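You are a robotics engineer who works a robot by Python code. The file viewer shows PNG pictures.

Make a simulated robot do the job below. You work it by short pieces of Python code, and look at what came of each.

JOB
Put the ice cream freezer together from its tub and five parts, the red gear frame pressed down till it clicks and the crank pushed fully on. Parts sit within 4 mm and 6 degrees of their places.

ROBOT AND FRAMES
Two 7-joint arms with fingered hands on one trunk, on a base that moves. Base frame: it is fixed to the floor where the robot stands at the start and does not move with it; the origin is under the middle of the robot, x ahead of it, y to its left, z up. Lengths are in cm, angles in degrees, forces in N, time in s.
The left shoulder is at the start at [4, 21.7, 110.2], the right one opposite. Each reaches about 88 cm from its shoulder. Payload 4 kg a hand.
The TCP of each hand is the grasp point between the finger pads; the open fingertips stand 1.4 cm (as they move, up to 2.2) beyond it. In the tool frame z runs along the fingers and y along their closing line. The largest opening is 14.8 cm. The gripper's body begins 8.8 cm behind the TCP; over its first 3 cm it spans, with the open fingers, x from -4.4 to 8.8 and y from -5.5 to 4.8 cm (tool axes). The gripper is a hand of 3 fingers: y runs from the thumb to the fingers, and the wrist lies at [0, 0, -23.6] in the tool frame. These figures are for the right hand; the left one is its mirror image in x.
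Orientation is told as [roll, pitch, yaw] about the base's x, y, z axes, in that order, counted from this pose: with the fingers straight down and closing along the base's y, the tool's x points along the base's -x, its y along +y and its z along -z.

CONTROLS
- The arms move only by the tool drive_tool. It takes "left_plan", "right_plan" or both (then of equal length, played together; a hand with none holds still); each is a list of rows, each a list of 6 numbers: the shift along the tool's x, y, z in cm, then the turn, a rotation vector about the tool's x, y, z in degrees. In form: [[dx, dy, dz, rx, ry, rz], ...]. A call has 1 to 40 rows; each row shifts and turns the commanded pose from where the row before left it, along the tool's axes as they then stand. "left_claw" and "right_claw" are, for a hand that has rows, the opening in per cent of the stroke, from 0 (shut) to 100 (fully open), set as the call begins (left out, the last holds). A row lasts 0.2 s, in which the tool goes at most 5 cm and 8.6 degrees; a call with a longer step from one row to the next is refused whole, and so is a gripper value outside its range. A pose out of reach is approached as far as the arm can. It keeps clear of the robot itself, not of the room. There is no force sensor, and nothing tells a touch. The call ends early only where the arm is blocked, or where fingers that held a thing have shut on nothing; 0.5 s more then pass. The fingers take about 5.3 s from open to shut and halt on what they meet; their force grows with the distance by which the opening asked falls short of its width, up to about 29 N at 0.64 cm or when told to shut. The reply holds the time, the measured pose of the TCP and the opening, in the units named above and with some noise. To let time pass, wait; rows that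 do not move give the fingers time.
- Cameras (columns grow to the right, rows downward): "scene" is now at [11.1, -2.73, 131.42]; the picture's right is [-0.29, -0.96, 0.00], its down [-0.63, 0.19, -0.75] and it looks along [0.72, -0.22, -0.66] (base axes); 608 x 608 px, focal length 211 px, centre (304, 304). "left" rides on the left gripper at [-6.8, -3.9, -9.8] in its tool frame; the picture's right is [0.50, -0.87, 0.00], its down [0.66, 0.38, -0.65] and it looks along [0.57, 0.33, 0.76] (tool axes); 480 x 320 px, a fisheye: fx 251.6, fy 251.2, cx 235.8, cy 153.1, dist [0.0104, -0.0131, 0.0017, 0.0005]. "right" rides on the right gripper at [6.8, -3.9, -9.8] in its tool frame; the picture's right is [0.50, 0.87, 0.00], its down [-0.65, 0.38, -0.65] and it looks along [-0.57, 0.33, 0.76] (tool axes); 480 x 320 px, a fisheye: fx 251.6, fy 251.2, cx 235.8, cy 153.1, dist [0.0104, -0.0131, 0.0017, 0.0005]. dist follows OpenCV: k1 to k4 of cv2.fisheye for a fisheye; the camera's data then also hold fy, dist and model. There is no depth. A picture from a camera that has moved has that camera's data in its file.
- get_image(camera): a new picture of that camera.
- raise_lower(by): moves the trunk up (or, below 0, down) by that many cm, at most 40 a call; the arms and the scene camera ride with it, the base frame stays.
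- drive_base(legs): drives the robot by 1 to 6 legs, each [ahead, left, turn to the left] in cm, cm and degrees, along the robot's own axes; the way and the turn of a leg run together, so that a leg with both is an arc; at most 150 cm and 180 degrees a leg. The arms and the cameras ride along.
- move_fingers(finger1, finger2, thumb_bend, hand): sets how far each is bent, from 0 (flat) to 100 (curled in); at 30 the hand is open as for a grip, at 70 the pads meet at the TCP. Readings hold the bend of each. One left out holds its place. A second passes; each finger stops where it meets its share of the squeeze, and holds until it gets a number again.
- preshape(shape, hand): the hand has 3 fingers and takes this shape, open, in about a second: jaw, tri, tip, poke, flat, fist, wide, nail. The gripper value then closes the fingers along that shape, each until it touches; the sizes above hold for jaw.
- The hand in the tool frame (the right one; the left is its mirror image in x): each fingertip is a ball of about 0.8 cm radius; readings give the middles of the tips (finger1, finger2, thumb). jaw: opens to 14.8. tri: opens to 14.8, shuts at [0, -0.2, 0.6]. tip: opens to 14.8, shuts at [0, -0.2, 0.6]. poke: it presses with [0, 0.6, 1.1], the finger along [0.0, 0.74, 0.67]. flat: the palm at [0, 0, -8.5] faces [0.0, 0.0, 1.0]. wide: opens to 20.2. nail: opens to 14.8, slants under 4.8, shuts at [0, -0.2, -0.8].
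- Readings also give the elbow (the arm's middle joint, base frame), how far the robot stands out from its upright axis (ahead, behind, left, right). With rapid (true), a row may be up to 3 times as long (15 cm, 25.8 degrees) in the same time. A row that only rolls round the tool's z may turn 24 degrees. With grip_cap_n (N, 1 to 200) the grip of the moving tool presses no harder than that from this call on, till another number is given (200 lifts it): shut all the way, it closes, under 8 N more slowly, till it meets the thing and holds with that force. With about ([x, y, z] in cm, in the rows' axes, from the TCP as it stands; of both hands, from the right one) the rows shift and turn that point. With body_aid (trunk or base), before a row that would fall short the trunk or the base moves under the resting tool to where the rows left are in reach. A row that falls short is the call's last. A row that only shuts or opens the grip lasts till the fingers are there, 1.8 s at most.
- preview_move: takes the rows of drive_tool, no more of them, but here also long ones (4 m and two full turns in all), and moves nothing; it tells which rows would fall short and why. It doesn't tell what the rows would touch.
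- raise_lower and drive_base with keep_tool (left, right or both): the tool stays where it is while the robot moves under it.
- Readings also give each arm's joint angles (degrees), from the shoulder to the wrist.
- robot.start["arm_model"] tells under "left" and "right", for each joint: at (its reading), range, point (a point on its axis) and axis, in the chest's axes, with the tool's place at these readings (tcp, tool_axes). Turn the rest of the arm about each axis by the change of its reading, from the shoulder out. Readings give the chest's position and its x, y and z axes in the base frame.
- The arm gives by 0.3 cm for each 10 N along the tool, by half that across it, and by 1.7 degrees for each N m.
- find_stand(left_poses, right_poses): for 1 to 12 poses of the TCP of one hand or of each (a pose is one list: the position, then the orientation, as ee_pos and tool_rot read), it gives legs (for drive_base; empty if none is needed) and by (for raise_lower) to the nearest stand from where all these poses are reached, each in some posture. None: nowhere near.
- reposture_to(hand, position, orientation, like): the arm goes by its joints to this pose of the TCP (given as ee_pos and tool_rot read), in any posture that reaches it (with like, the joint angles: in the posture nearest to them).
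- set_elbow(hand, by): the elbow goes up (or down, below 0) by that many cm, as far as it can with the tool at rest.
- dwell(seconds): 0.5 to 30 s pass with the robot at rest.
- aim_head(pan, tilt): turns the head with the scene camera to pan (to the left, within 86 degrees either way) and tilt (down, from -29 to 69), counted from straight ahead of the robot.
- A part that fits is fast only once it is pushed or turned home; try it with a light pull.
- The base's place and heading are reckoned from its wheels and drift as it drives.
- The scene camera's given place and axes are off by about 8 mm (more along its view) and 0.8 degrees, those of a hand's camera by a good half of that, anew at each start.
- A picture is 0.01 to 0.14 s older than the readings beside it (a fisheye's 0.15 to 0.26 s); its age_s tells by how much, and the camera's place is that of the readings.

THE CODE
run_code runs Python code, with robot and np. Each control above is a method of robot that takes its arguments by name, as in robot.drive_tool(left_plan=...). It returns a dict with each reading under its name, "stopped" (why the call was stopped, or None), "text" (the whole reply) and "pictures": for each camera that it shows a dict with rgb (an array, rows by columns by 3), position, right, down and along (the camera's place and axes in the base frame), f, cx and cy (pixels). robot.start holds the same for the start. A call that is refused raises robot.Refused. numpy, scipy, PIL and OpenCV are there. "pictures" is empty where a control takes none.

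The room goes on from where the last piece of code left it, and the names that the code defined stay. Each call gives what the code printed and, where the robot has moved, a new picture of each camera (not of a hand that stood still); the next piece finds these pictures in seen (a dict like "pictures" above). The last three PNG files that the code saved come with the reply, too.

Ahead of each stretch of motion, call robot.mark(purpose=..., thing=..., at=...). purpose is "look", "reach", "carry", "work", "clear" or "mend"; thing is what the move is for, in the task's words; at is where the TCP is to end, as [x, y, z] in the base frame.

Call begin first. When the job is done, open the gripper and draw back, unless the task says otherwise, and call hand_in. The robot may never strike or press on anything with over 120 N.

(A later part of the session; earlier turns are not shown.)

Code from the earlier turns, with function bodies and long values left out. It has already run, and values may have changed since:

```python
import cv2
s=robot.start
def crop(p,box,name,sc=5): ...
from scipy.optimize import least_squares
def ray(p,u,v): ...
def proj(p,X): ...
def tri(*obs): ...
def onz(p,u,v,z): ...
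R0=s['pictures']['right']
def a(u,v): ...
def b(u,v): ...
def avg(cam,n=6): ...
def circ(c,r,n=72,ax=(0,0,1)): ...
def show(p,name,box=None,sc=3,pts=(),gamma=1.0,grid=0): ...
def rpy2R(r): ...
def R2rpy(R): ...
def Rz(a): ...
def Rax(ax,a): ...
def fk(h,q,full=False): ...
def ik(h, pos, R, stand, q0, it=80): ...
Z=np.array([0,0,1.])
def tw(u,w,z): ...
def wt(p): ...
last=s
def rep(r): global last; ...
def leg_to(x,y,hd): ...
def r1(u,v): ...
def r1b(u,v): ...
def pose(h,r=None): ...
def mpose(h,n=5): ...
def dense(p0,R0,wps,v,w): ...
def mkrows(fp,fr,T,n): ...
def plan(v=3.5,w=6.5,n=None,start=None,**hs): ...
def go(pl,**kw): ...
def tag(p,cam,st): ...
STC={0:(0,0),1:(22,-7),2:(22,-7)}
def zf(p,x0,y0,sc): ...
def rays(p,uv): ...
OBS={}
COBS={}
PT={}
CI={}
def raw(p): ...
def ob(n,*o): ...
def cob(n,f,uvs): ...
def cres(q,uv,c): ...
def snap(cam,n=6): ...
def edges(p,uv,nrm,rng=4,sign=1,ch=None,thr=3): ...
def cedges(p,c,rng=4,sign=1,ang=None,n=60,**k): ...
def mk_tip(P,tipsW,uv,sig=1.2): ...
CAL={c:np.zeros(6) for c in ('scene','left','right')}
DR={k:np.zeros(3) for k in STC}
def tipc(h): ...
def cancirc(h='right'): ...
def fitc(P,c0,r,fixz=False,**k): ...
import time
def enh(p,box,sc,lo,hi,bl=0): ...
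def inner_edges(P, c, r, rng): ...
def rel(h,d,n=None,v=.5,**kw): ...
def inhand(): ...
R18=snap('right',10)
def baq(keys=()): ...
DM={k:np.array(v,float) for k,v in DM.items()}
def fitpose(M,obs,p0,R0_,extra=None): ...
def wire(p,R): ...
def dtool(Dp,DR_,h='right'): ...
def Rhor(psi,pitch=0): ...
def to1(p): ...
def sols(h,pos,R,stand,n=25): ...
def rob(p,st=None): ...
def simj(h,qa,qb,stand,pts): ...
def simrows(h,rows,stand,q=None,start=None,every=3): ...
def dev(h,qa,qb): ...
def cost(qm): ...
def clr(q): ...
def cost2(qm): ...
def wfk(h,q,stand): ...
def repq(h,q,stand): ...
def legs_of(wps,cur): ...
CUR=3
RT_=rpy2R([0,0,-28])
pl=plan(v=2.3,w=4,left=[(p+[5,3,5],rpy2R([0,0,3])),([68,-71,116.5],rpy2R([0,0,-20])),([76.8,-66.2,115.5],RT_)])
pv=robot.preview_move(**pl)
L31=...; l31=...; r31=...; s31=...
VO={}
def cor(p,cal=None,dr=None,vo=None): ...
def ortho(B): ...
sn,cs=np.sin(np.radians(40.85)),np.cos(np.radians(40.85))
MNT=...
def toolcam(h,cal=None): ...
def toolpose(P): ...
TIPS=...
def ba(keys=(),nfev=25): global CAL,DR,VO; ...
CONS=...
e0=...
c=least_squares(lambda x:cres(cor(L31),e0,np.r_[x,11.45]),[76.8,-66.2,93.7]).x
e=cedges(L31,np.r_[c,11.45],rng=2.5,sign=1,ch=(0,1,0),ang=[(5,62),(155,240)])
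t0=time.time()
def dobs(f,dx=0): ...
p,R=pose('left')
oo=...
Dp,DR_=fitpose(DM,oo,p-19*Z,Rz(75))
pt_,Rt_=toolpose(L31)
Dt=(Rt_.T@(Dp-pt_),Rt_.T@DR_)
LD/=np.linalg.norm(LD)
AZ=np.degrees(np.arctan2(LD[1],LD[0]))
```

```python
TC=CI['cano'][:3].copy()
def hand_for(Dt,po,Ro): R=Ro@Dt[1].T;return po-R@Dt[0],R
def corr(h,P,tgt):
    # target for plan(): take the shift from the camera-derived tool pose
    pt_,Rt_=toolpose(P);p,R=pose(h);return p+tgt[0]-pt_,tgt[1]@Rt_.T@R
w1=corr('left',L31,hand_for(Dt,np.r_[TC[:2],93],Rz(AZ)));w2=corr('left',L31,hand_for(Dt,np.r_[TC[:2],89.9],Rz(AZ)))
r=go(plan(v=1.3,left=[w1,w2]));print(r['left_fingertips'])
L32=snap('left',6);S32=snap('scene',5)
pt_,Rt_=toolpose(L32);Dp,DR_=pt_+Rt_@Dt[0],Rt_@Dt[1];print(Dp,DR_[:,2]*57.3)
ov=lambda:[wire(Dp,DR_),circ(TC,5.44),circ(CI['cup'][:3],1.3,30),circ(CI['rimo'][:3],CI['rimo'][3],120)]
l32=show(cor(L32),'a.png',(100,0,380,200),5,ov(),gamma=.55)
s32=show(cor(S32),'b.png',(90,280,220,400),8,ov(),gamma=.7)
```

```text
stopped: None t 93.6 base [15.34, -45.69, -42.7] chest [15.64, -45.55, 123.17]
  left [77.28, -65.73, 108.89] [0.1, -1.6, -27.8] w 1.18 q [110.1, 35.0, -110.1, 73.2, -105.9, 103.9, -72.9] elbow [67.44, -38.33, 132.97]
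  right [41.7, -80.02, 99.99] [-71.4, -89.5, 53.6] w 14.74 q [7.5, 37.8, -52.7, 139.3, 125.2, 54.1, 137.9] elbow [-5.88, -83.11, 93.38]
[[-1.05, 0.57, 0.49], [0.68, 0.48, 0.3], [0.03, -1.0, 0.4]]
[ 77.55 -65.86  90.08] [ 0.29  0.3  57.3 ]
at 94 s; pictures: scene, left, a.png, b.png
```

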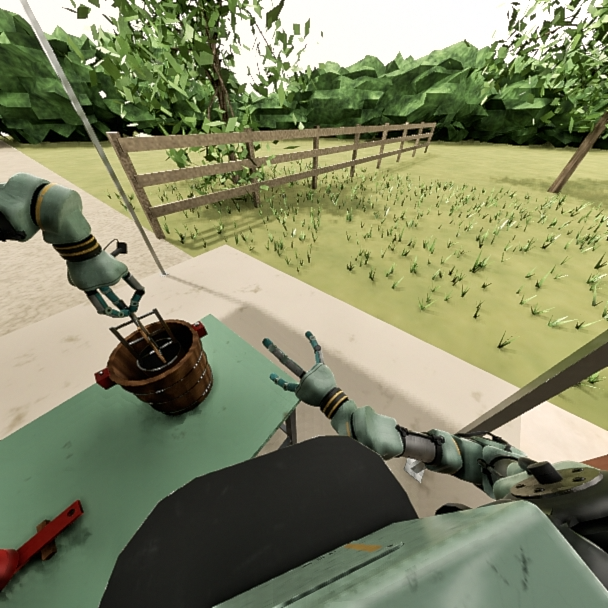

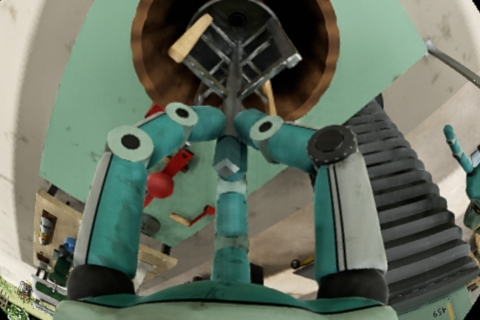

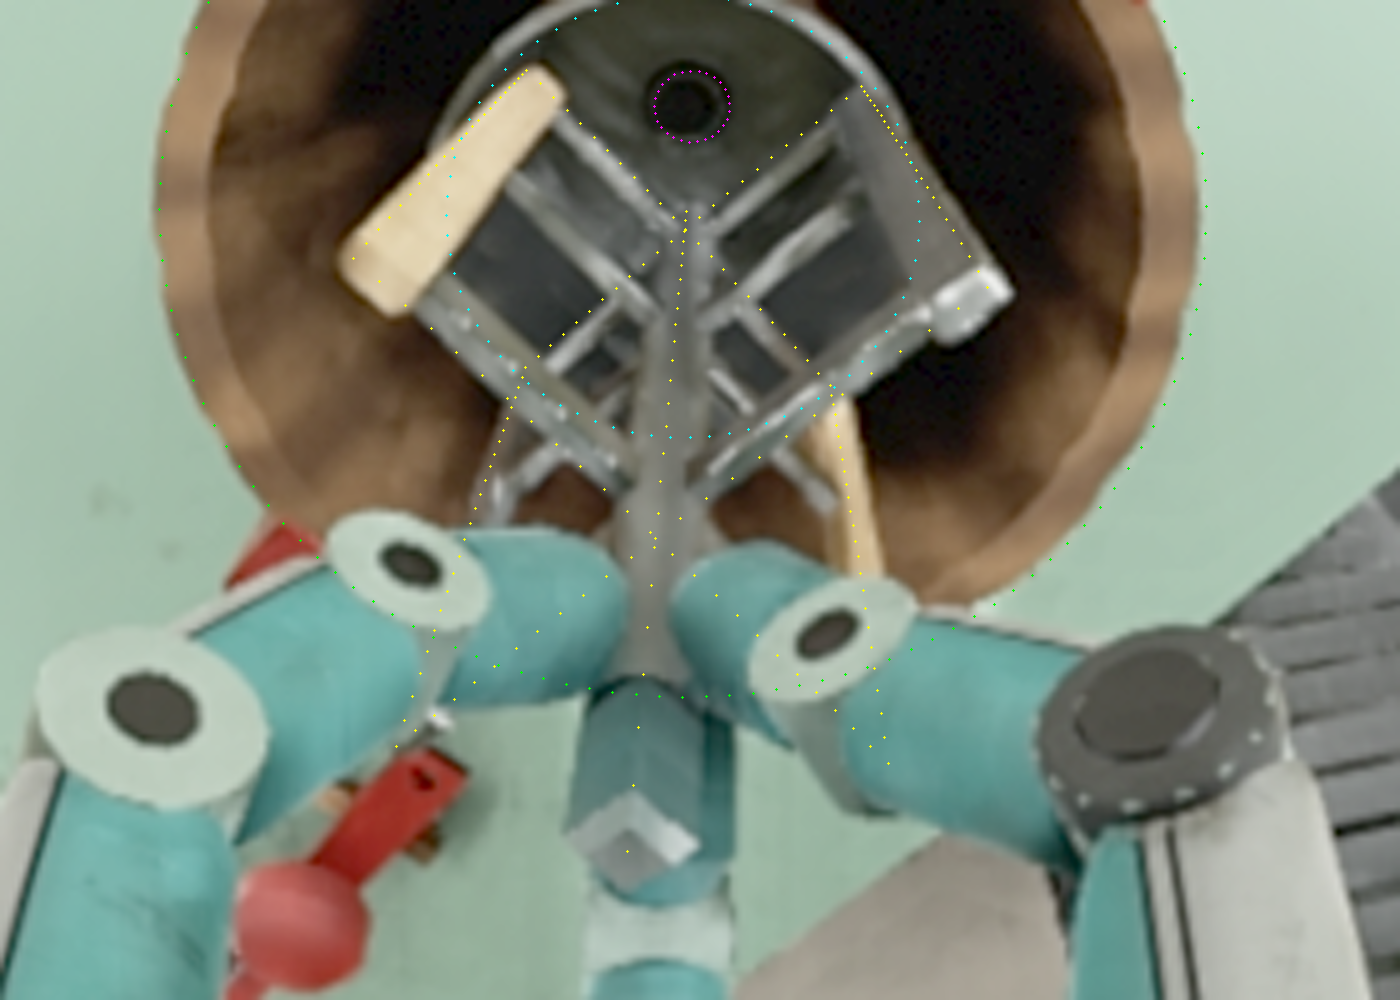

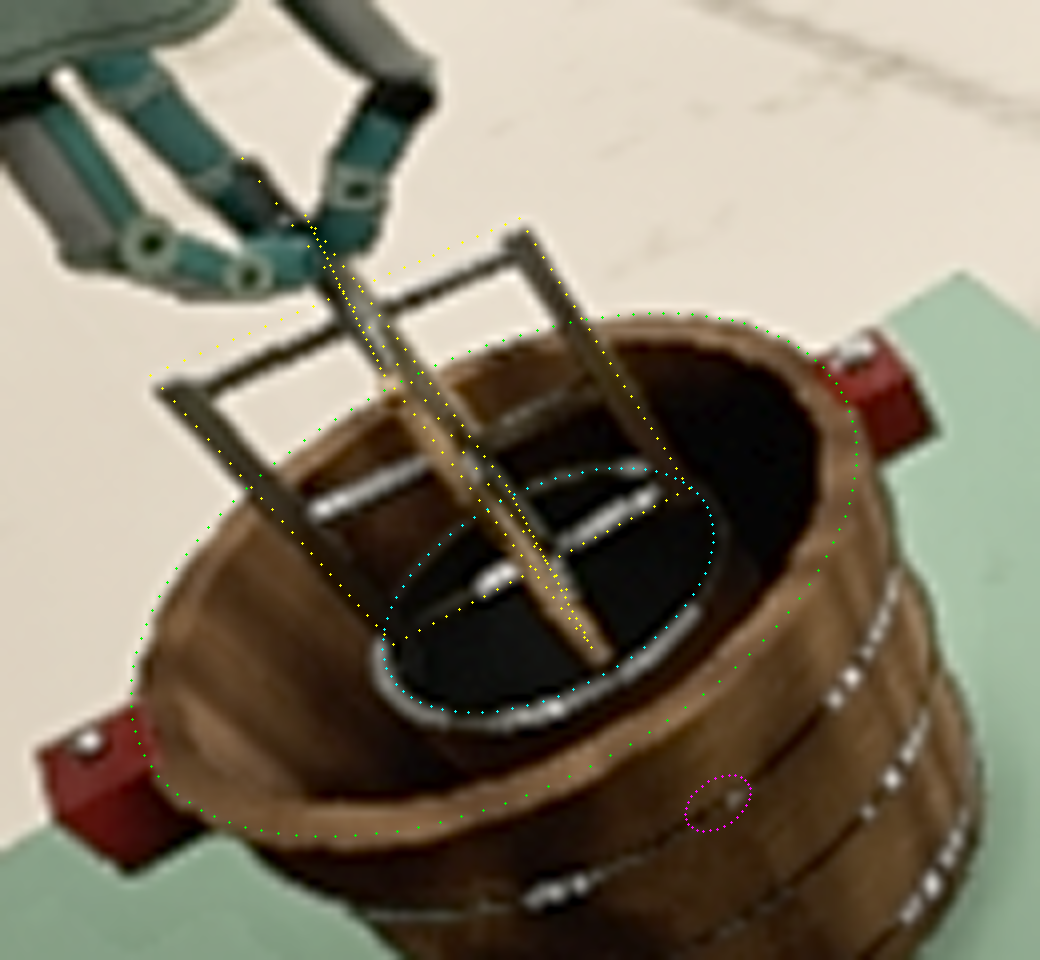

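```python
p,R=pose('left');d=np.array([.1,.25,0])
r=go(plan(v=1.4,left=[(p+d-.5*Z,R),(p+d-14*Z,R)]));print(r['left_fingertips'])
L33=snap('left',8);S33=snap('scene',5)
pt_,Rt_=toolpose(L33);Dp,DR_=pt_+Rt_@Dt[0],Rt_@Dt[1];print(Dp,DR_[:,2]*57.3)
l33=show(cor(L33),'a.png',(100,0,380,200),5,ov(),gamma=.45)
s33=show(cor(S33),'b.png',(90,280,220,400),8,ov(),gamma=.7)
```

```text
stopped: stopped in row 10 (left hand): the held thing left the tool; the commanded pose is now the measured one t 96.3 base [15.34, -45.69, -42.7] chest [15.62, -45.54, 123.2]
  left [77.07, -65.04, 97.8] [0.0, -1.3, -28.0] w 0.86 q [97.6, 37.5, -107.5, 77.1, -110.2, 93.2, -65.1] elbow [69.07, -38.32, 126.12]
  right [41.72, -80.05, 99.97] [-70.5, -89.6, 53.0] w 14.74 q [7.5, 37.8, -52.7, 139.2, 125.3, 54.0, 138.1] elbow [-5.94, -83.16, 93.51]
[[-0.65, 0.37, 0.47], [0.69, 0.37, 0.48], [0.03, -1.0, 0.4]]
[ 77.2  -65.22  79.04] [ 0.45  0.27 57.3 ]
at 96 s; pictures: scene, left, a.png, b.png
```

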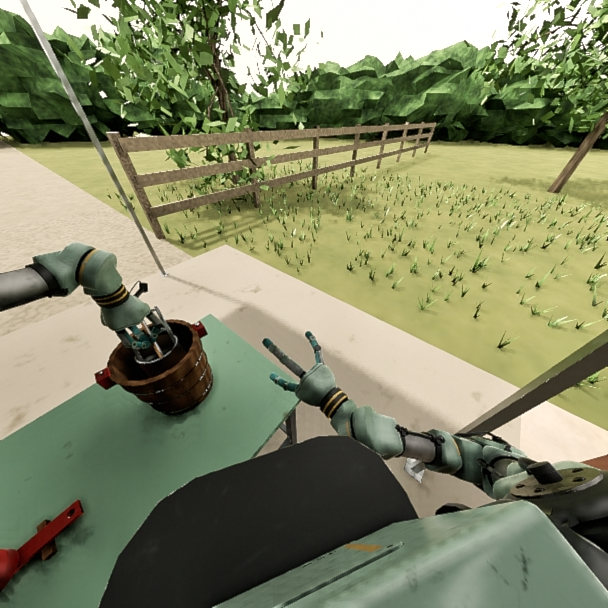

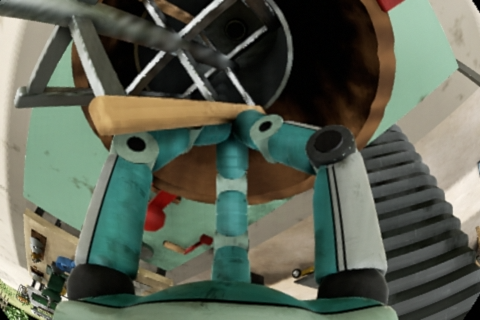

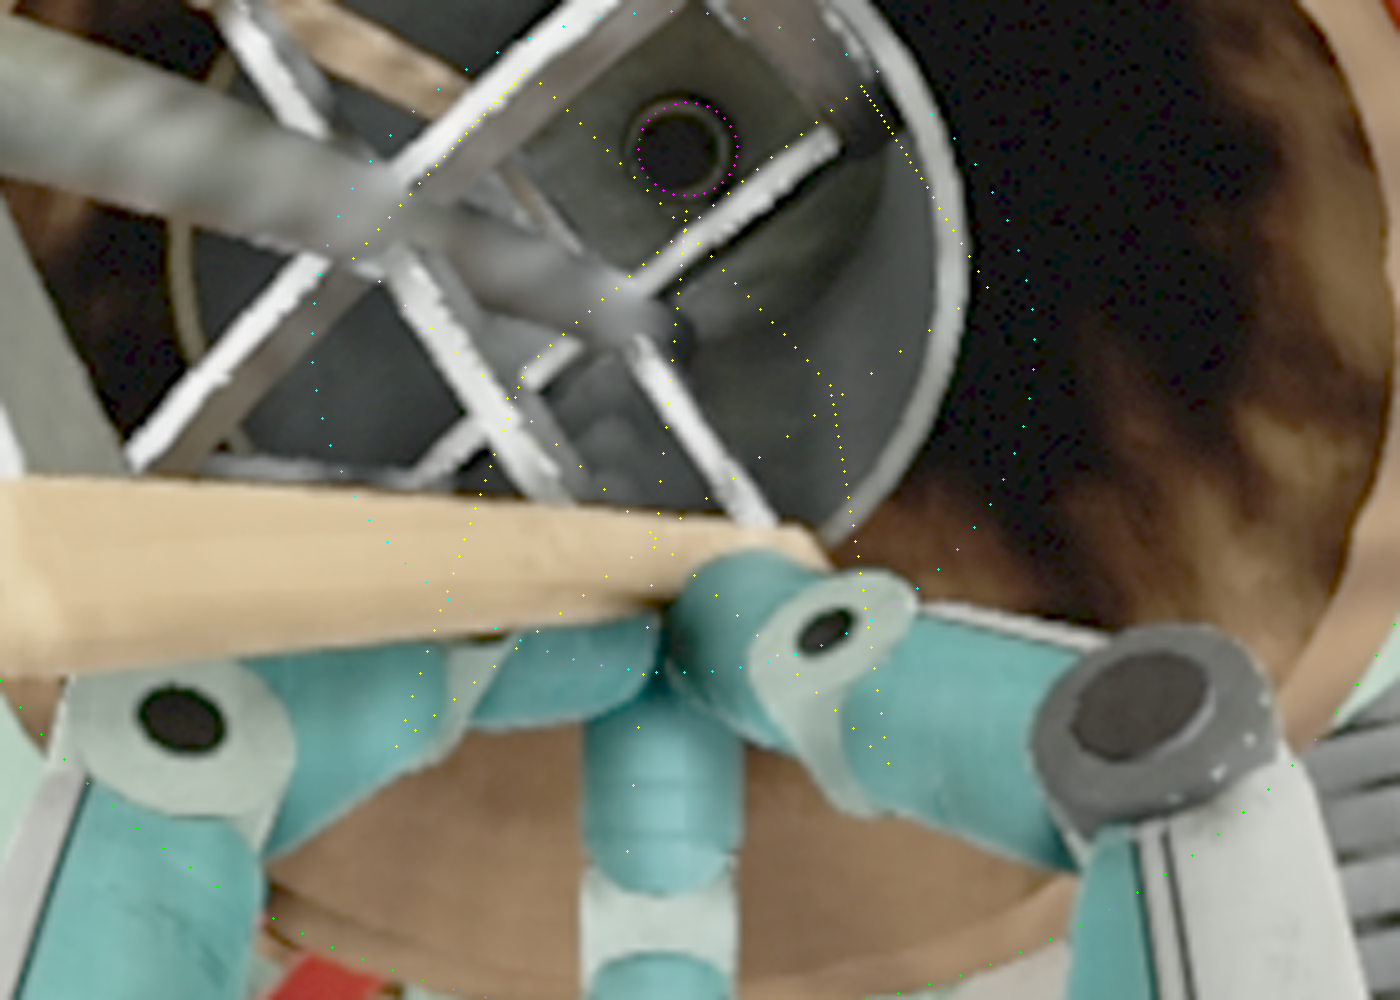

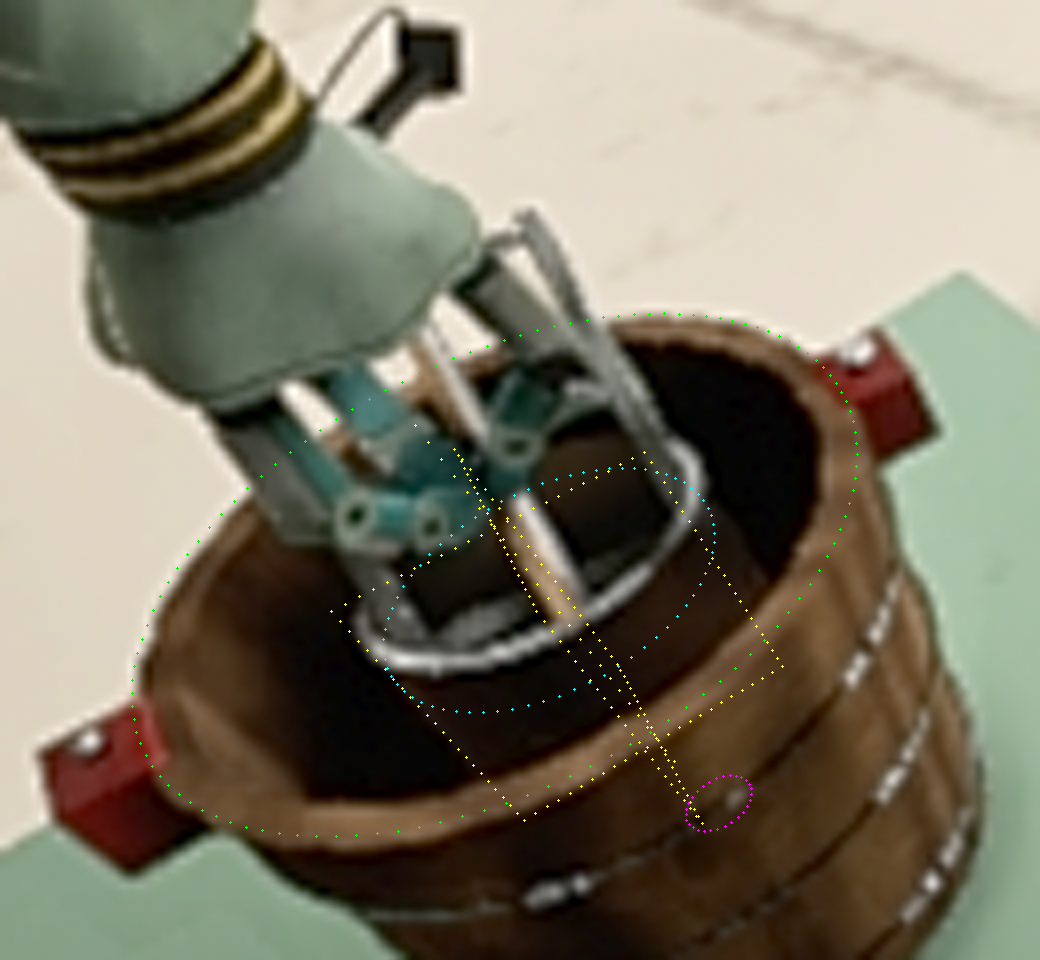

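```python
L33=snap('left',6);S33=snap('scene',5);R33=snap('right',5)
l33=show(cor(L33),'a.png',None,3,gamma=.55)
r33=show(cor(R33),'c.png',(240,0,480,200),6,gamma=.6)
```

```text
at 96 s; pictures: a.png, c.png
```

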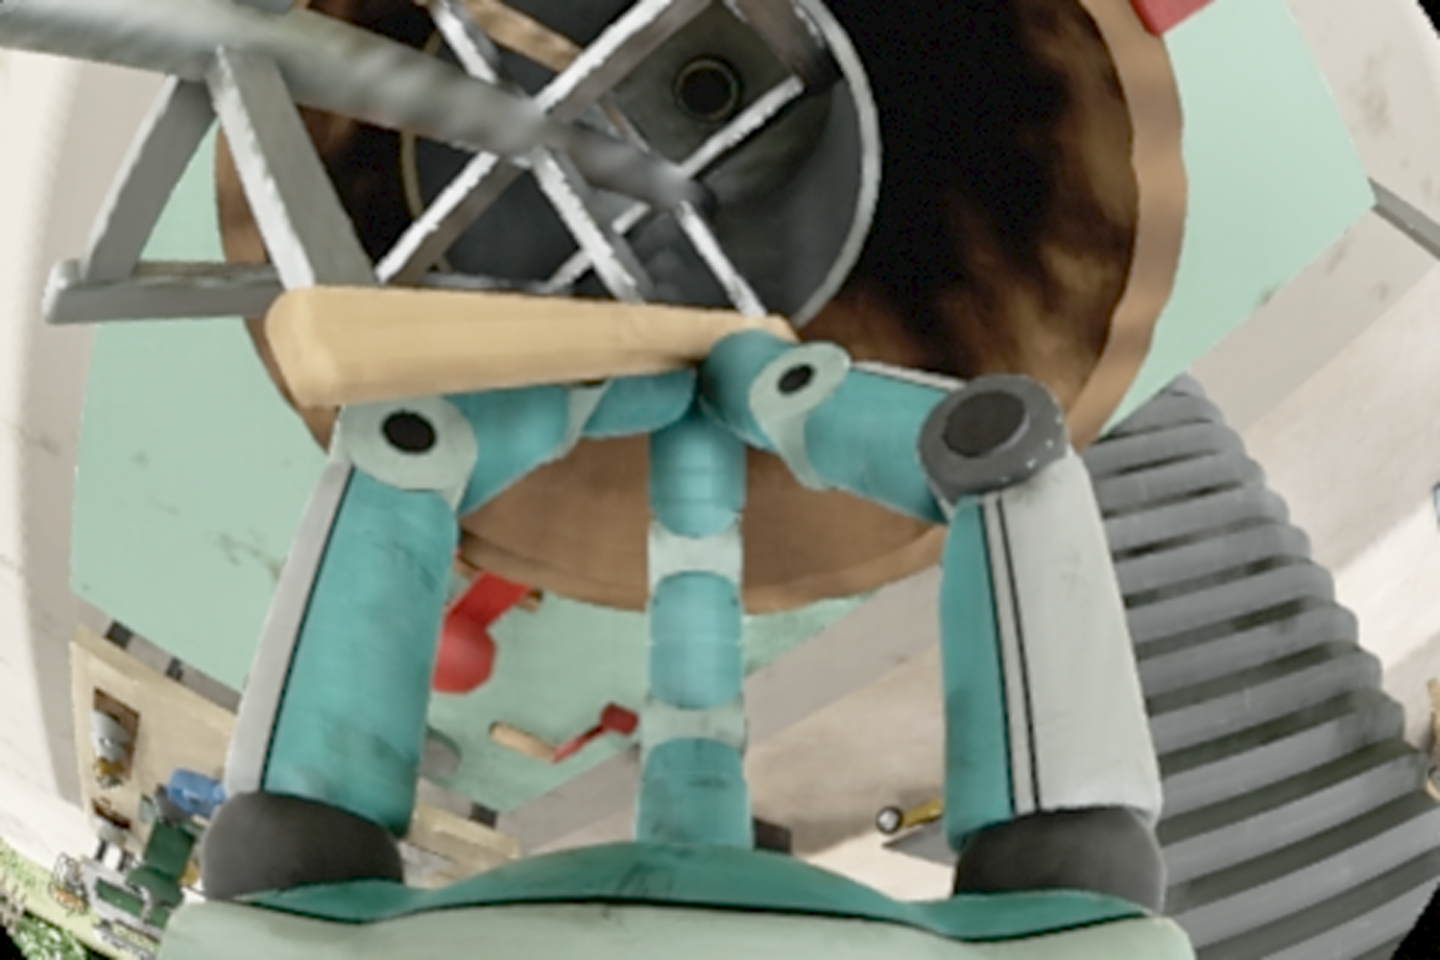

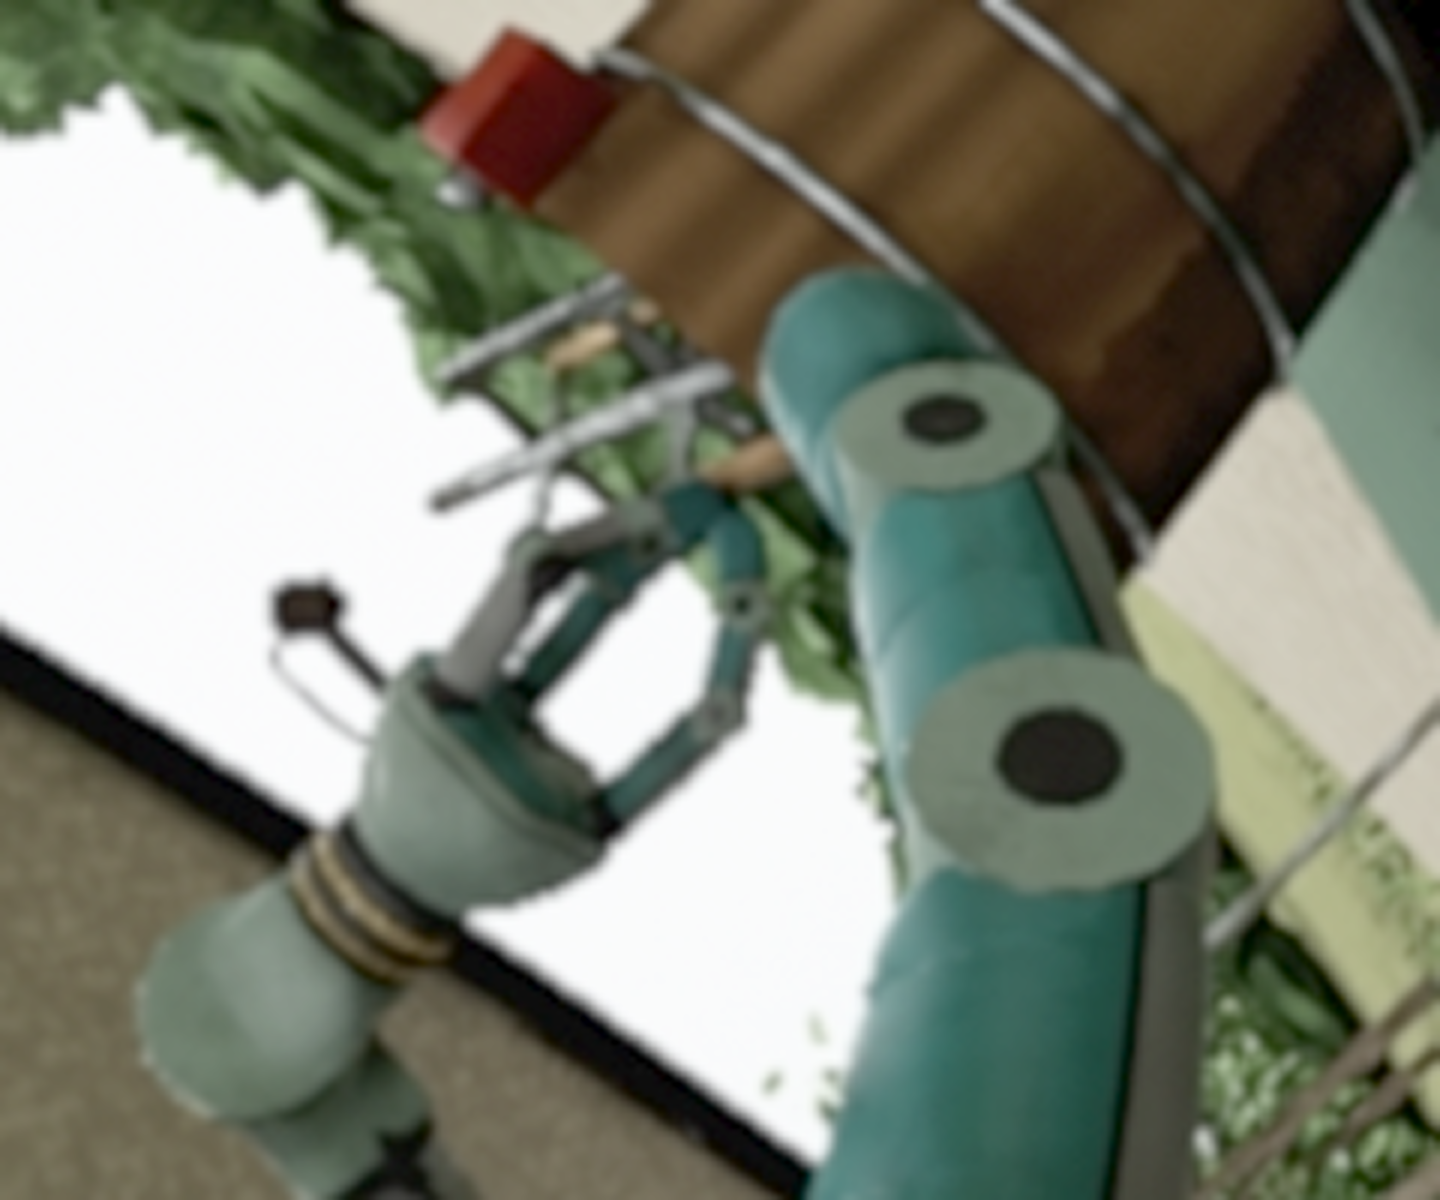

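```python
oo=[('j1',l33(668,190)),('j2',l33(525,130)),('j3',l33(235,42)),('d4',l33(310,398)),('d3',l33(47,315)),('d6',l33(795,340)),('d8',r33(437,381)),('dtop',r33(433,506)),('d7',r33(553,362)),('d8',s33(527,212)),('j3',r33(552,445))]
Dp,DR_=fitpose(DM,oo,np.r_[TC[:2],88],Rax([0,1,0],30)@Rz(75))
print('axis',DR_[:,2],np.degrees(np.arccos(DR_[2,2])),np.degrees(np.arctan2(DR_[1,2],DR_[0,2])))
for k in DM: X=Dp+DR_@DM[k];print(k,X,X-TC)
# can tilt
def ring_res(q,uv,c,n,r_):
    d=rays(q,uv);t=((c-q['position'])@n)/(d@n);return (np.linalg.norm(q['position']+d*t[:,None]-c,axis=1)-r_)/t*q['f']
eL=np.array([l33(*k)[1:] for k in [(812,2),(862,70),(880,160),(862,250),(800,326),(402,170),(410,225),(432,45)]]);eS=np.array([s33(*k)[1:] for k in [(358,635),(400,672),(480,668),(600,618),(680,548),(704,485),(680,440)]])
def f(x):
    n=np.r_[x[:2],1];n/=np.linalg.norm(n);c=np.r_[TC[:2],72.3+x[2]]+18.5*n
    return np.r_[ring_res(cor(L33),eL,c,n,5.86),ring_res(cor(S33),eS,c,n,5.86)*.3]
so=least_squares(f,[.1,0,.3]);print(so.x,so.fun.round(1));cn=np.r_[so.x[:2],1];cn/=np.linalg.norm(cn);cc=np.r_[TC[:2],72.3+so.x[2]]+18.5*cn;print(cc)
for k in ('d1','d2','d5','d6','dbot'): X=Dp+DR_@DM[k]-cc;print(k,'depth',-X@cn,'r',np.linalg.norm(X-(X@cn)*cn))
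show(cor(L33),'a.png',None,3,[wire(Dp,DR_),circ(cc,5.86,90,cn)],gamma=.55)
```

```text
res [ 0.8 -3.   2.8  0.8  0.1  2.5 -0.1 -3.5 -0.4 -0.  -3.6  0.9 -0.4  2.3 -0.2  2.9 -0.9  2.  -0.2 -1.3  0.   3.1]
axis [ 0.53 -0.2   0.82] 34.75887964016854 -20.52248505879683
dtop [ 88.86 -69.72 105.42] [11.34 -4.08 14.64]
dbot [ 77.52 -65.47  87.96] [-0.01  0.17 -2.82]
d1 [ 76.84 -70.6   89.17] [-0.69 -4.96 -1.62]
d8 [ 84.34 -73.41 100.71] [ 6.81 -7.77  9.93]
d2 [ 79.94 -60.99  89.43] [ 2.41  4.65 -1.35]
d3 [ 87.46 -63.81 101.01] [ 9.94  1.83 10.23]
d4 [ 82.12 -67.46 103.59] [ 4.6  -1.83 12.81]
d5 [ 82.31 -66.98  86.43] [ 4.78 -1.35 -4.35]
d6 [ 74.45 -64.61  92.24] [-3.07  1.03  1.45]
d7 [ 89.83 -69.8   98.02] [12.31 -4.16  7.23]
j1 [ 78.67 -65.9   89.73] [ 1.14 -0.26 -1.05]
j2 [ 81.95 -67.13  94.78] [ 4.42 -1.49  4.  ]
j3 [ 85.42 -68.43 100.12] [ 7.89 -2.79  9.34]
[ 0.13 -0.02  0.5 ] [-0.4  0.9  0.5  0.3 -1.7  0.2  1.8 -1.5 -0.3  0.1  0.3  0.6  0.7  0.4  0.3]
[ 79.86 -66.02  91.15]
d1 depth 2.253177867709444 r 5.382486699198734
d2 depth 1.8025200571780753 r 5.004331745305217
d5 depth 4.351032354932643 r 3.1959764235661687
d6 depth -0.36266761561901356 r 5.687387709898417
dbot depth 3.4683453730901386 r 1.9840094167405546
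at 96 s; pictures: a.png
```

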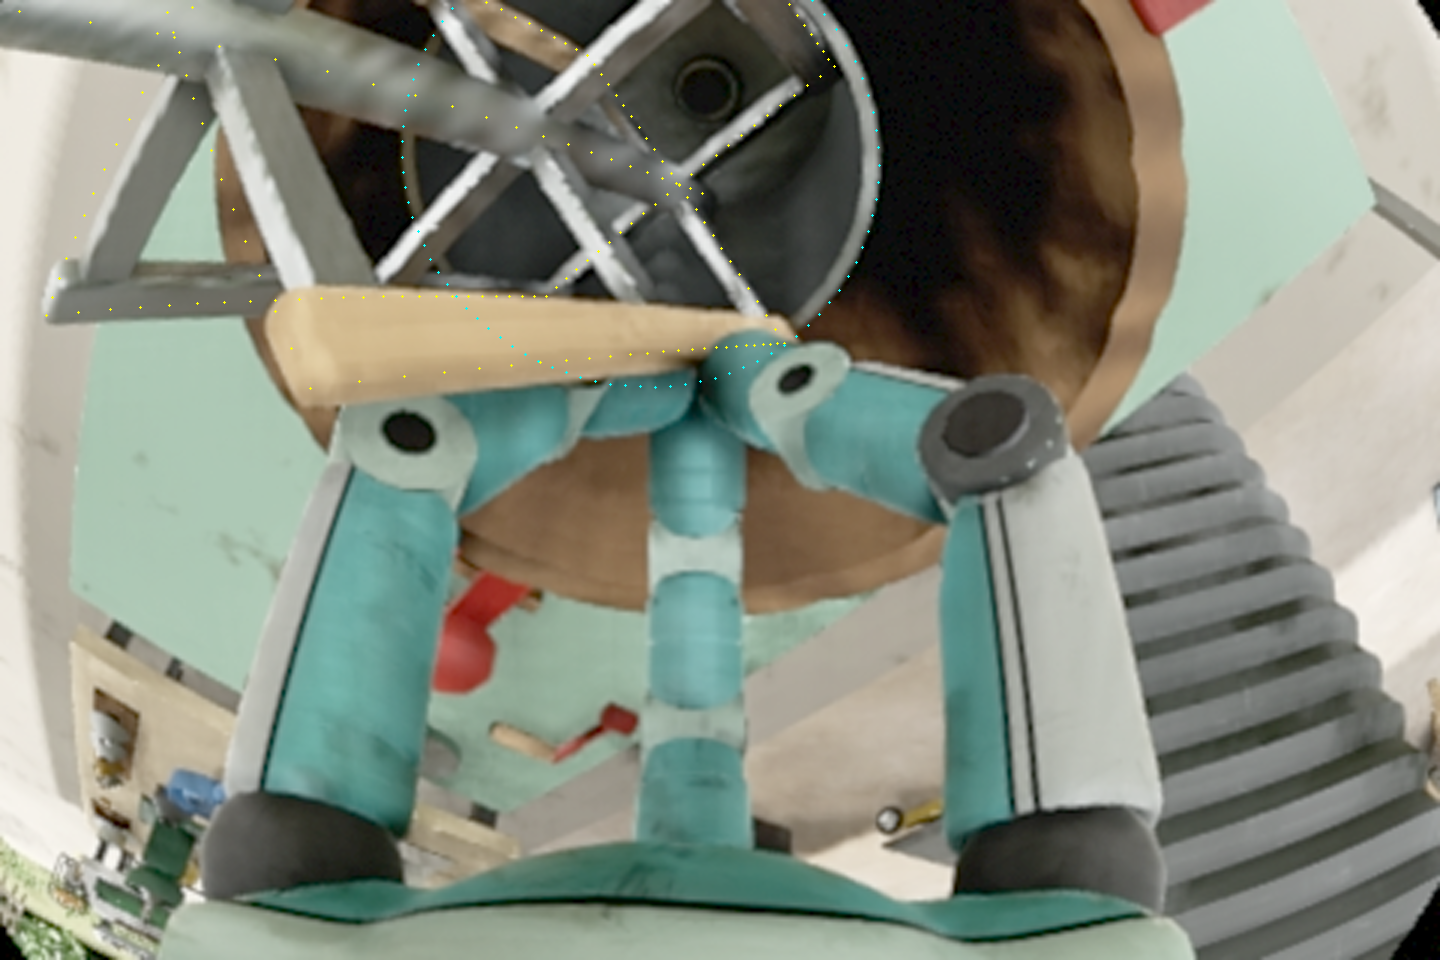

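```python
p,R=pose('left');nd=Rz(160)[:,0]
robot.mark(purpose='mend',thing='dasher',at=(p+2*nd+13*Z).tolist())
r=go(plan(v=.9,left=[(p+4*Z+.3*nd,R),(p+8*Z+1.5*nd,R),(p+13*Z+1.5*nd,R)]));print(r['left_fingertips'])
L34=snap('left',2);L34=snap('left',6);S34=snap('scene',5);R34=snap('right',5)
l34=show(cor(L34),'a.png',(40,0,380,200),4,[circ(TC,5.86)],gamma=.55)
s34=show(cor(S34),'b.png',(90,280,220,400),8,[circ(TC,5.86)],gamma=.7)
r34=show(cor(R34),'c.png',(240,0,480,200),6,gamma=.6)
```

```text
stopped: None t 100.3 base [15.34, -45.69, -42.7] chest [15.62, -45.53, 123.21]
  left [75.74, -64.56, 111.0] [0.1, -1.6, -27.7] w 0.44 q [112.3, 37.0, -108.6, 78.0, -107.2, 107.0, -71.2] elbow [67.53, -37.3, 133.68]
  right [41.7, -80.02, 99.99] [-71.9, -89.5, 54.2] w 14.74 q [7.4, 37.8, -52.7, 139.3, 125.2, 54.0, 138.0] elbow [-6.1, -82.91, 93.22]
[[-0.79, 0.46, 0.58], [0.78, 0.47, 0.67], [0.11, -1.02, 0.63]]
at 100 s; pictures: scene, left, a.png, b.png, c.png
```

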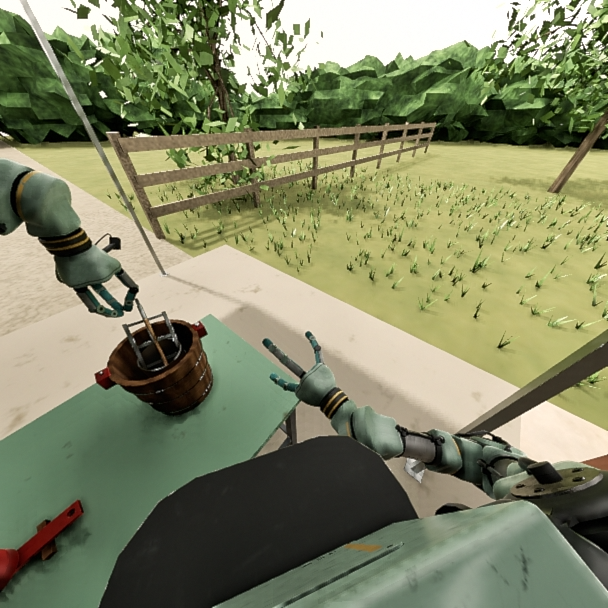

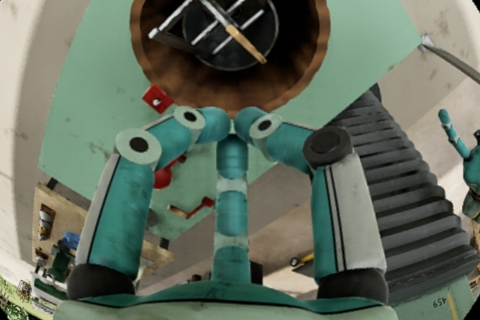

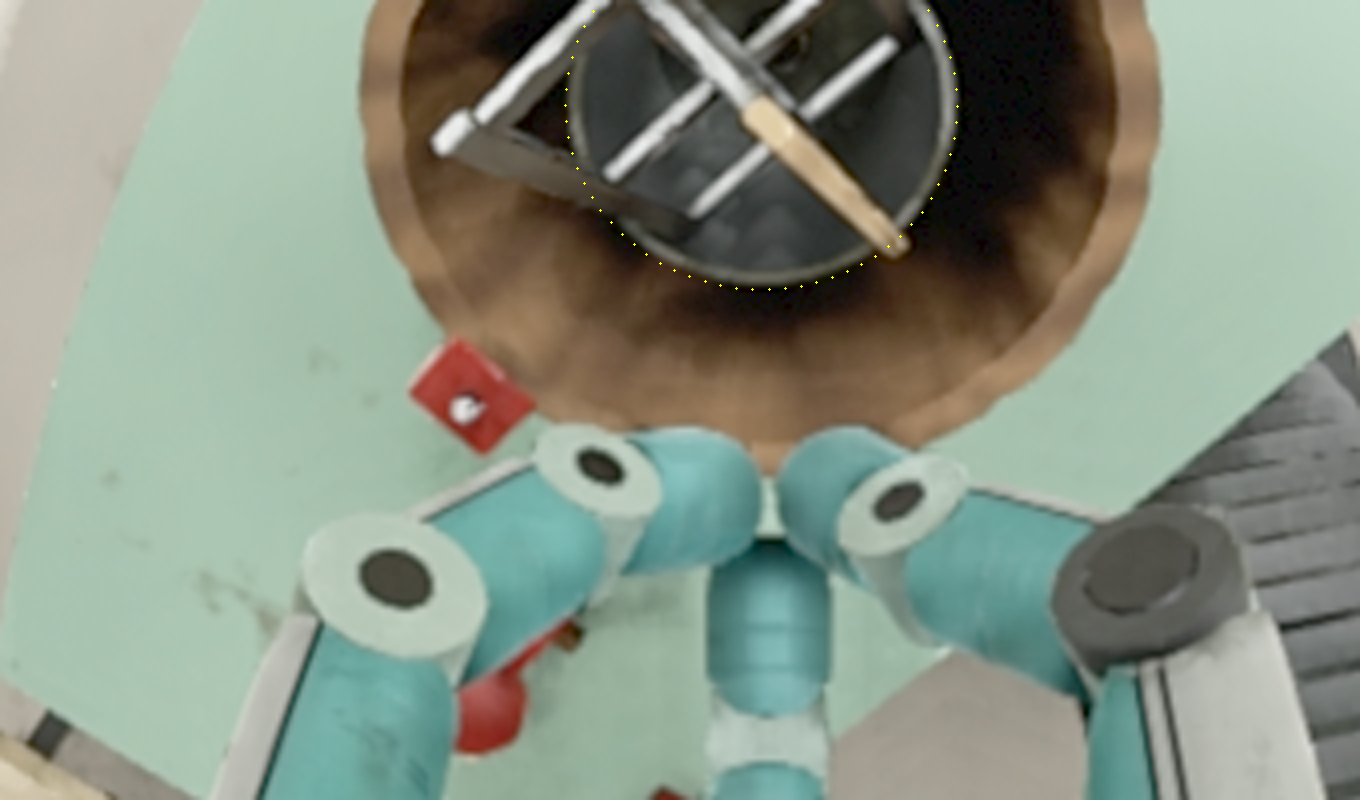

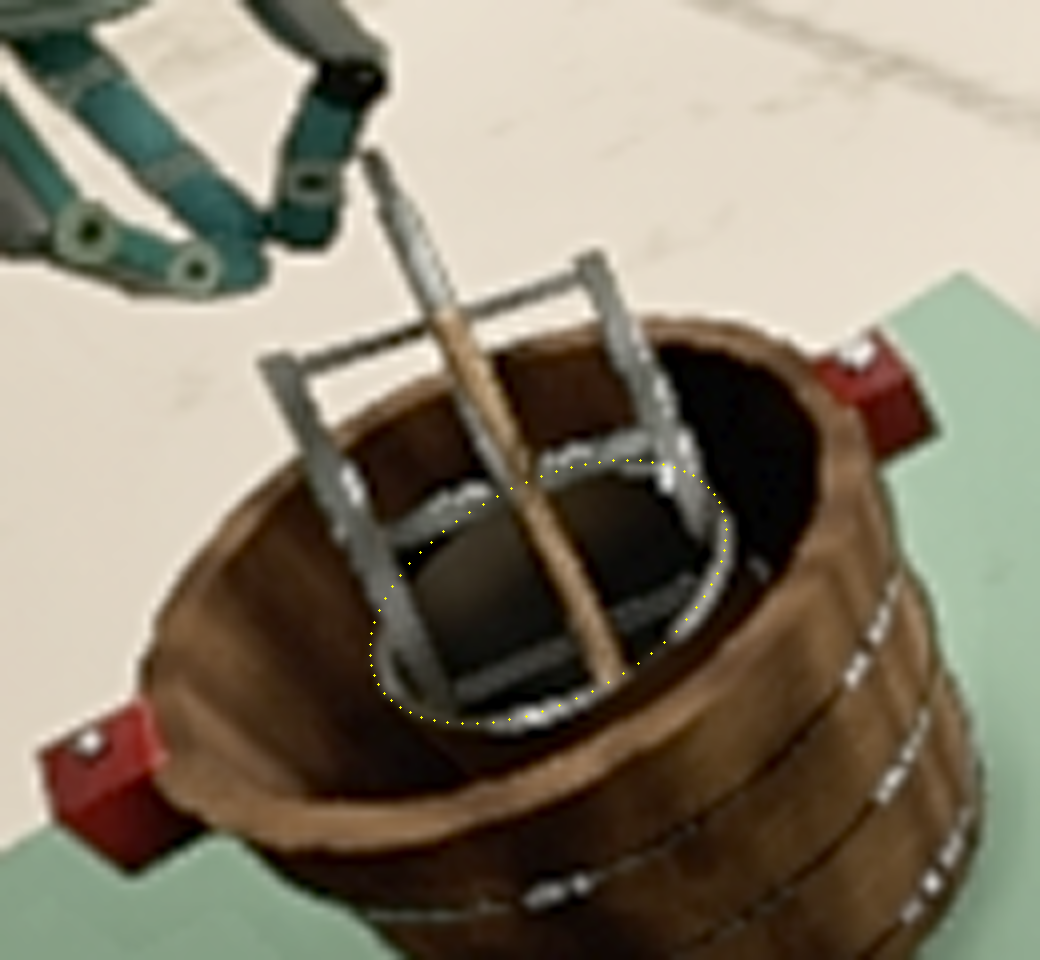

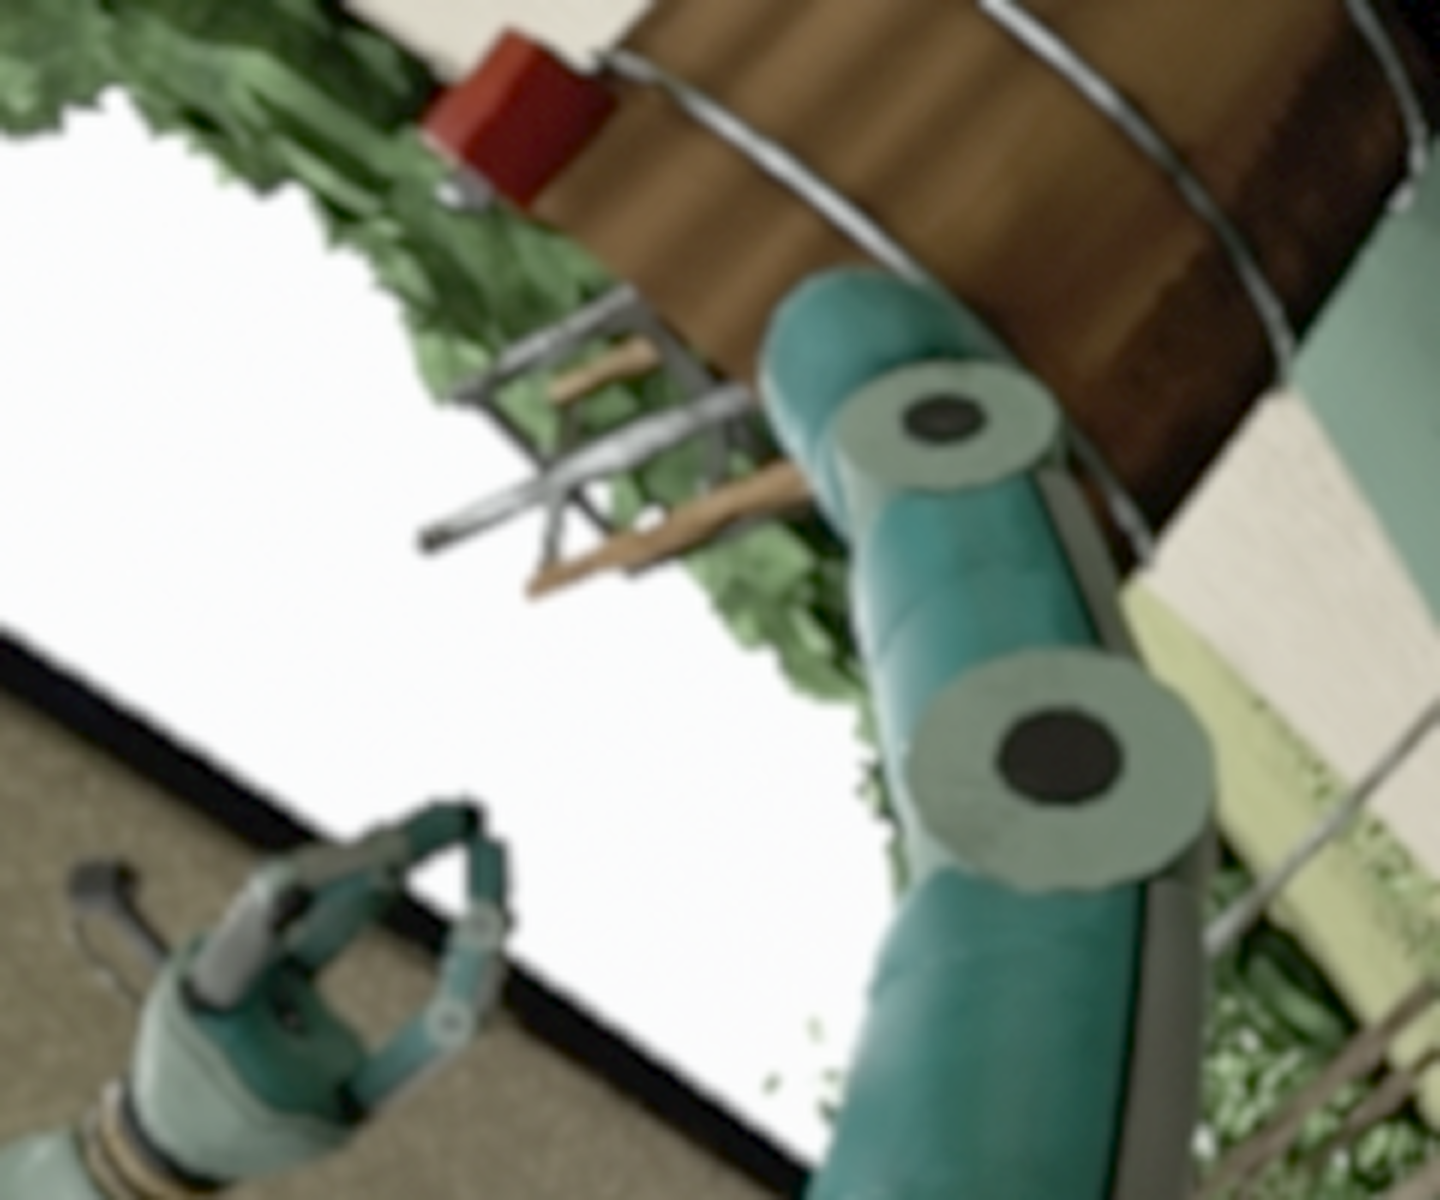

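```python
ob('pinL',l34(465,410));ob('lugL2',l34(409,393));ob('lugL1',l34(484,459))
for P in (L32,L34):
    e=cedges(P,CI['rimo'],rng=4,sign=1,ch=(0,1,0),ang=[(-5,62),(155,245)]);COBS['rimo'].append((P,e))
cob('cano',l34,[(585,25),(569,110),(660,264),(765,288),(860,262),(940,178),(957,100),(930,10)])
ba('pinR pinL rimo cano cup'.split());TC=CI['cano'][:3].copy()
DM['d4']=np.array([0,5.1,15.7]);DM['d6']=np.array([0,5.1,1.6]);DM['d7']=np.array([0,-5.1,15.7]);DM['d5']=np.array([0,-5.1,1.6])
oo=[('d3',l34(434,152)),('d4',l34(783,140)),('d6',l34(903,253)),('d2',l34(668,243)),('dtop',r34(423,546)),('d4',r34(530,598)),('d8',r34(447,401)),('d7',r34(553,398)),('j3',r34(565,475)),('dtop',s34(370,156)),('d3',s34(260,358)),('d8',s34(598,250)),('d4',s34(447,316))]
Dp,DR_=fitpose(DM,oo,Dp,DR_)
print('axis',DR_[:,2],np.degrees(np.arccos(DR_[2,2])),np.degrees(np.arctan2(DR_[1,2],DR_[0,2])))
for k in DM: X=Dp+DR_@DM[k];print(k,X,X-TC,np.hypot(*(X-TC)[:2]).round(2))
stand2=np.array([15.62,-45.53,-42.6,123.2])
G=Dp+DR_@[0,0,19.3];hx=np.cross(Z,DR_[:,2])
for tilt in (0,5,10,15):
  for cz in (123.2,128):
    q,e,P=ik('left',G,Rax(hx,tilt)@rpy2R([0,0,-50]),np.r_[stand2[:3],cz],last['left_joint angles'],200);print(tilt,cz,q.round(0),round(e,2),np.linalg.norm(P[5]-P[1]))
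```

```text
pinR [ 74.33 -77.5   94.39] +- [0.12 0.09 0.1 ] [1.  0.8 0.4 0.3 0.9]
pinL [ 80.93 -53.7   94.37] +- [0.1 0.1 0.1] [0.6 0.8 0.5 0.9 0.3 0.1]
rimo [ 77.58 -65.59  93.5   11.39] +- [0.09 0.08 0.11 0.05] [0.4, 0.35, 0.61, 0.33]
cano [ 77.56 -65.64  90.81   5.86] +- [0.09 0.08 0.13 0.03] [0.58, 0.27, 0.43]
cup [ 77.58 -65.68  74.64   1.31] +- [0.1  0.09 0.22 0.03] [0.51]
scene [ 0.18  0.3   0.56 -0.02  0.43 -0.52] +- [0.32 0.34 0.2  0.25 0.2  0.14]
left [ 0.33  0.09 -0.53 -0.56 -0.35 -0.07] +- [0.07 0.05 0.06 0.16 0.19 0.16]
right [-0.04  0.32  0.18 -0.39  0.58 -0.18] +- [0.04 0.04 0.05 0.07 0.08 0.08]
2 {0: array([-0.19, -0.35,  0.55]), 1: array([-0.15, -0.11,  0.49]), 2: array([-0.15, -0.19, -0.  ]), 3: array([0., 0., 0.])}
res [ 1.4 -0.6 -0.2 -0.1 -3.  -0.   1.7 -0.2  0.1  0.5 -0.2  0.6  0.7 -0.9  0.7  0.1  0.1  1.4 -0.1 -0.7 -0.6 -0.7 -0.6  0.1 -0.1 -0.6]
axis [ 0.43 -0.27  0.86] 30.505674053658247 -32.11043779586992
dtop [ 84.53 -70.17 105.49] [ 6.97 -4.52 14.69] 8.31
dbot [ 75.4  -64.43  87.19] [-2.16  1.21 -3.62] 2.48
d1 [ 74.71 -69.66  87.81] [-2.85 -4.02 -3.  ] 4.93
d8 [ 80.75 -73.45  99.91] [ 3.19 -7.81  9.1 ] 8.44
d2 [ 77.48 -60.08  89.36] [-0.08  5.56 -1.44] 5.56
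d3 [ 83.55 -63.88 101.51] [ 5.99  1.76 10.7 ] 6.24
d4 [ 77.76 -67.8  103.17] [ 0.21 -2.16 12.36] 2.17
d5 [ 80.47 -65.73  86.1 ] [ 2.91 -0.09 -4.7 ] 2.91
d6 [ 71.7  -63.99  91.02] [-5.86  1.65  0.22] 6.08
d7 [ 86.53 -69.54  98.25] [ 8.97 -3.9   7.45] 9.78
j1 [ 76.32 -65.01  89.04] [-1.24  0.63 -1.77] 1.39
j2 [ 78.97 -66.67  94.34] [ 1.41 -1.03  3.53] 1.74
j3 [ 81.76 -68.43  99.94] [ 4.2  -2.78  9.13] 5.04
0 123.2 [ 100.   20. -112.   35. -102.  105. -118.] 0.01 63.15658978091343
0 128 [  95.   21. -111.   36. -102.   99. -114.] 0.01 63.02034312059201
5 123.2 [  96.   10. -117.   11. -101.  117. -137.] 0.41 64.58365167729079
5 128 [  91.   10. -115.   11. -101.  111. -134.] 0.32 64.58365546669195
10 123.2 [  99.   10. -142.   15.  -75.  114. -136.] 1.76 64.55113106448522
10 128 [  94.   10. -139.   15.  -76.  109. -133.] 1.68 64.54841413440279
15 123.2 [ 101.   12. -143.   21.  -73.  112. -133.] 3.42 64.53302080648712
15 128 [  97.   12. -143.   21.  -70.  107. -131.] 3.32 64.52738422214992
at 100 s; pictures: none, as the robot has not moved
```

```python
G=Dp+DR_@[0,0,18.6]+.55*Z;RG=rpy2R([0,0,-28]);print(G)
robot.mark(purpose='mend',thing='dasher',at=G.tolist())
pl=plan(v=1.8,left=[([82,-68.6,110.5],RG),(G+[.5,-.3,3.8],RG),(G,RG)]);pv=robot.preview_move(**pl);print(pv['text'])
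if pv['text'].startswith('every'):
    r=go(pl,left_claw=35);print(r['left_fingertips'])
    L35=snap('left',5);R35=snap('right',5)
    pt_,Rt_=toolpose(L35);print(pt_)
    l35=show(cor(L35),'a.png',(100,0,380,200),5,[wire(Dp,DR_),[pt_+Rt_@[0,0,.55]]],gamma=.55)
    r35=show(cor(R35),'c.png',(260,30,400,160),8,[wire(Dp,DR_),[pt_+Rt_@[0,0,.55]]],gamma=.6)
```

```text
[ 83.39 -69.45 103.76]
every row is in reach
left fingertips at the last pose, as now bent (base frame): [[84.4, -69.4, 103.0], [83.0, -68.6, 103.0], [83.0, -70.3, 103.0]]
stopped: None t 103.6 base [15.34, -45.69, -42.7] chest [15.63, -45.56, 123.21]
  left [83.25, -69.53, 103.47] [0.0, 0.2, -28.1] w 5.24 q [99.7, 22.0, -111.1, 39.5, -103.4, 104.2, -93.0] elbow [66.12, -47.4, 128.13]
  right [41.68, -80.03, 99.99] [-72.5, -89.5, 54.7] w 14.74 q [7.4, 37.8, -52.7, 139.3, 125.2, 54.0, 138.0] elbow [-6.1, -82.91, 93.22]
[[-2.94, 1.73, 0.61], [2.92, 1.78, 0.63], [-0.01, -3.39, 0.62]]
[ 83.4  -69.67 103.33]
at 104 s; pictures: scene, left, a.png, c.png
```

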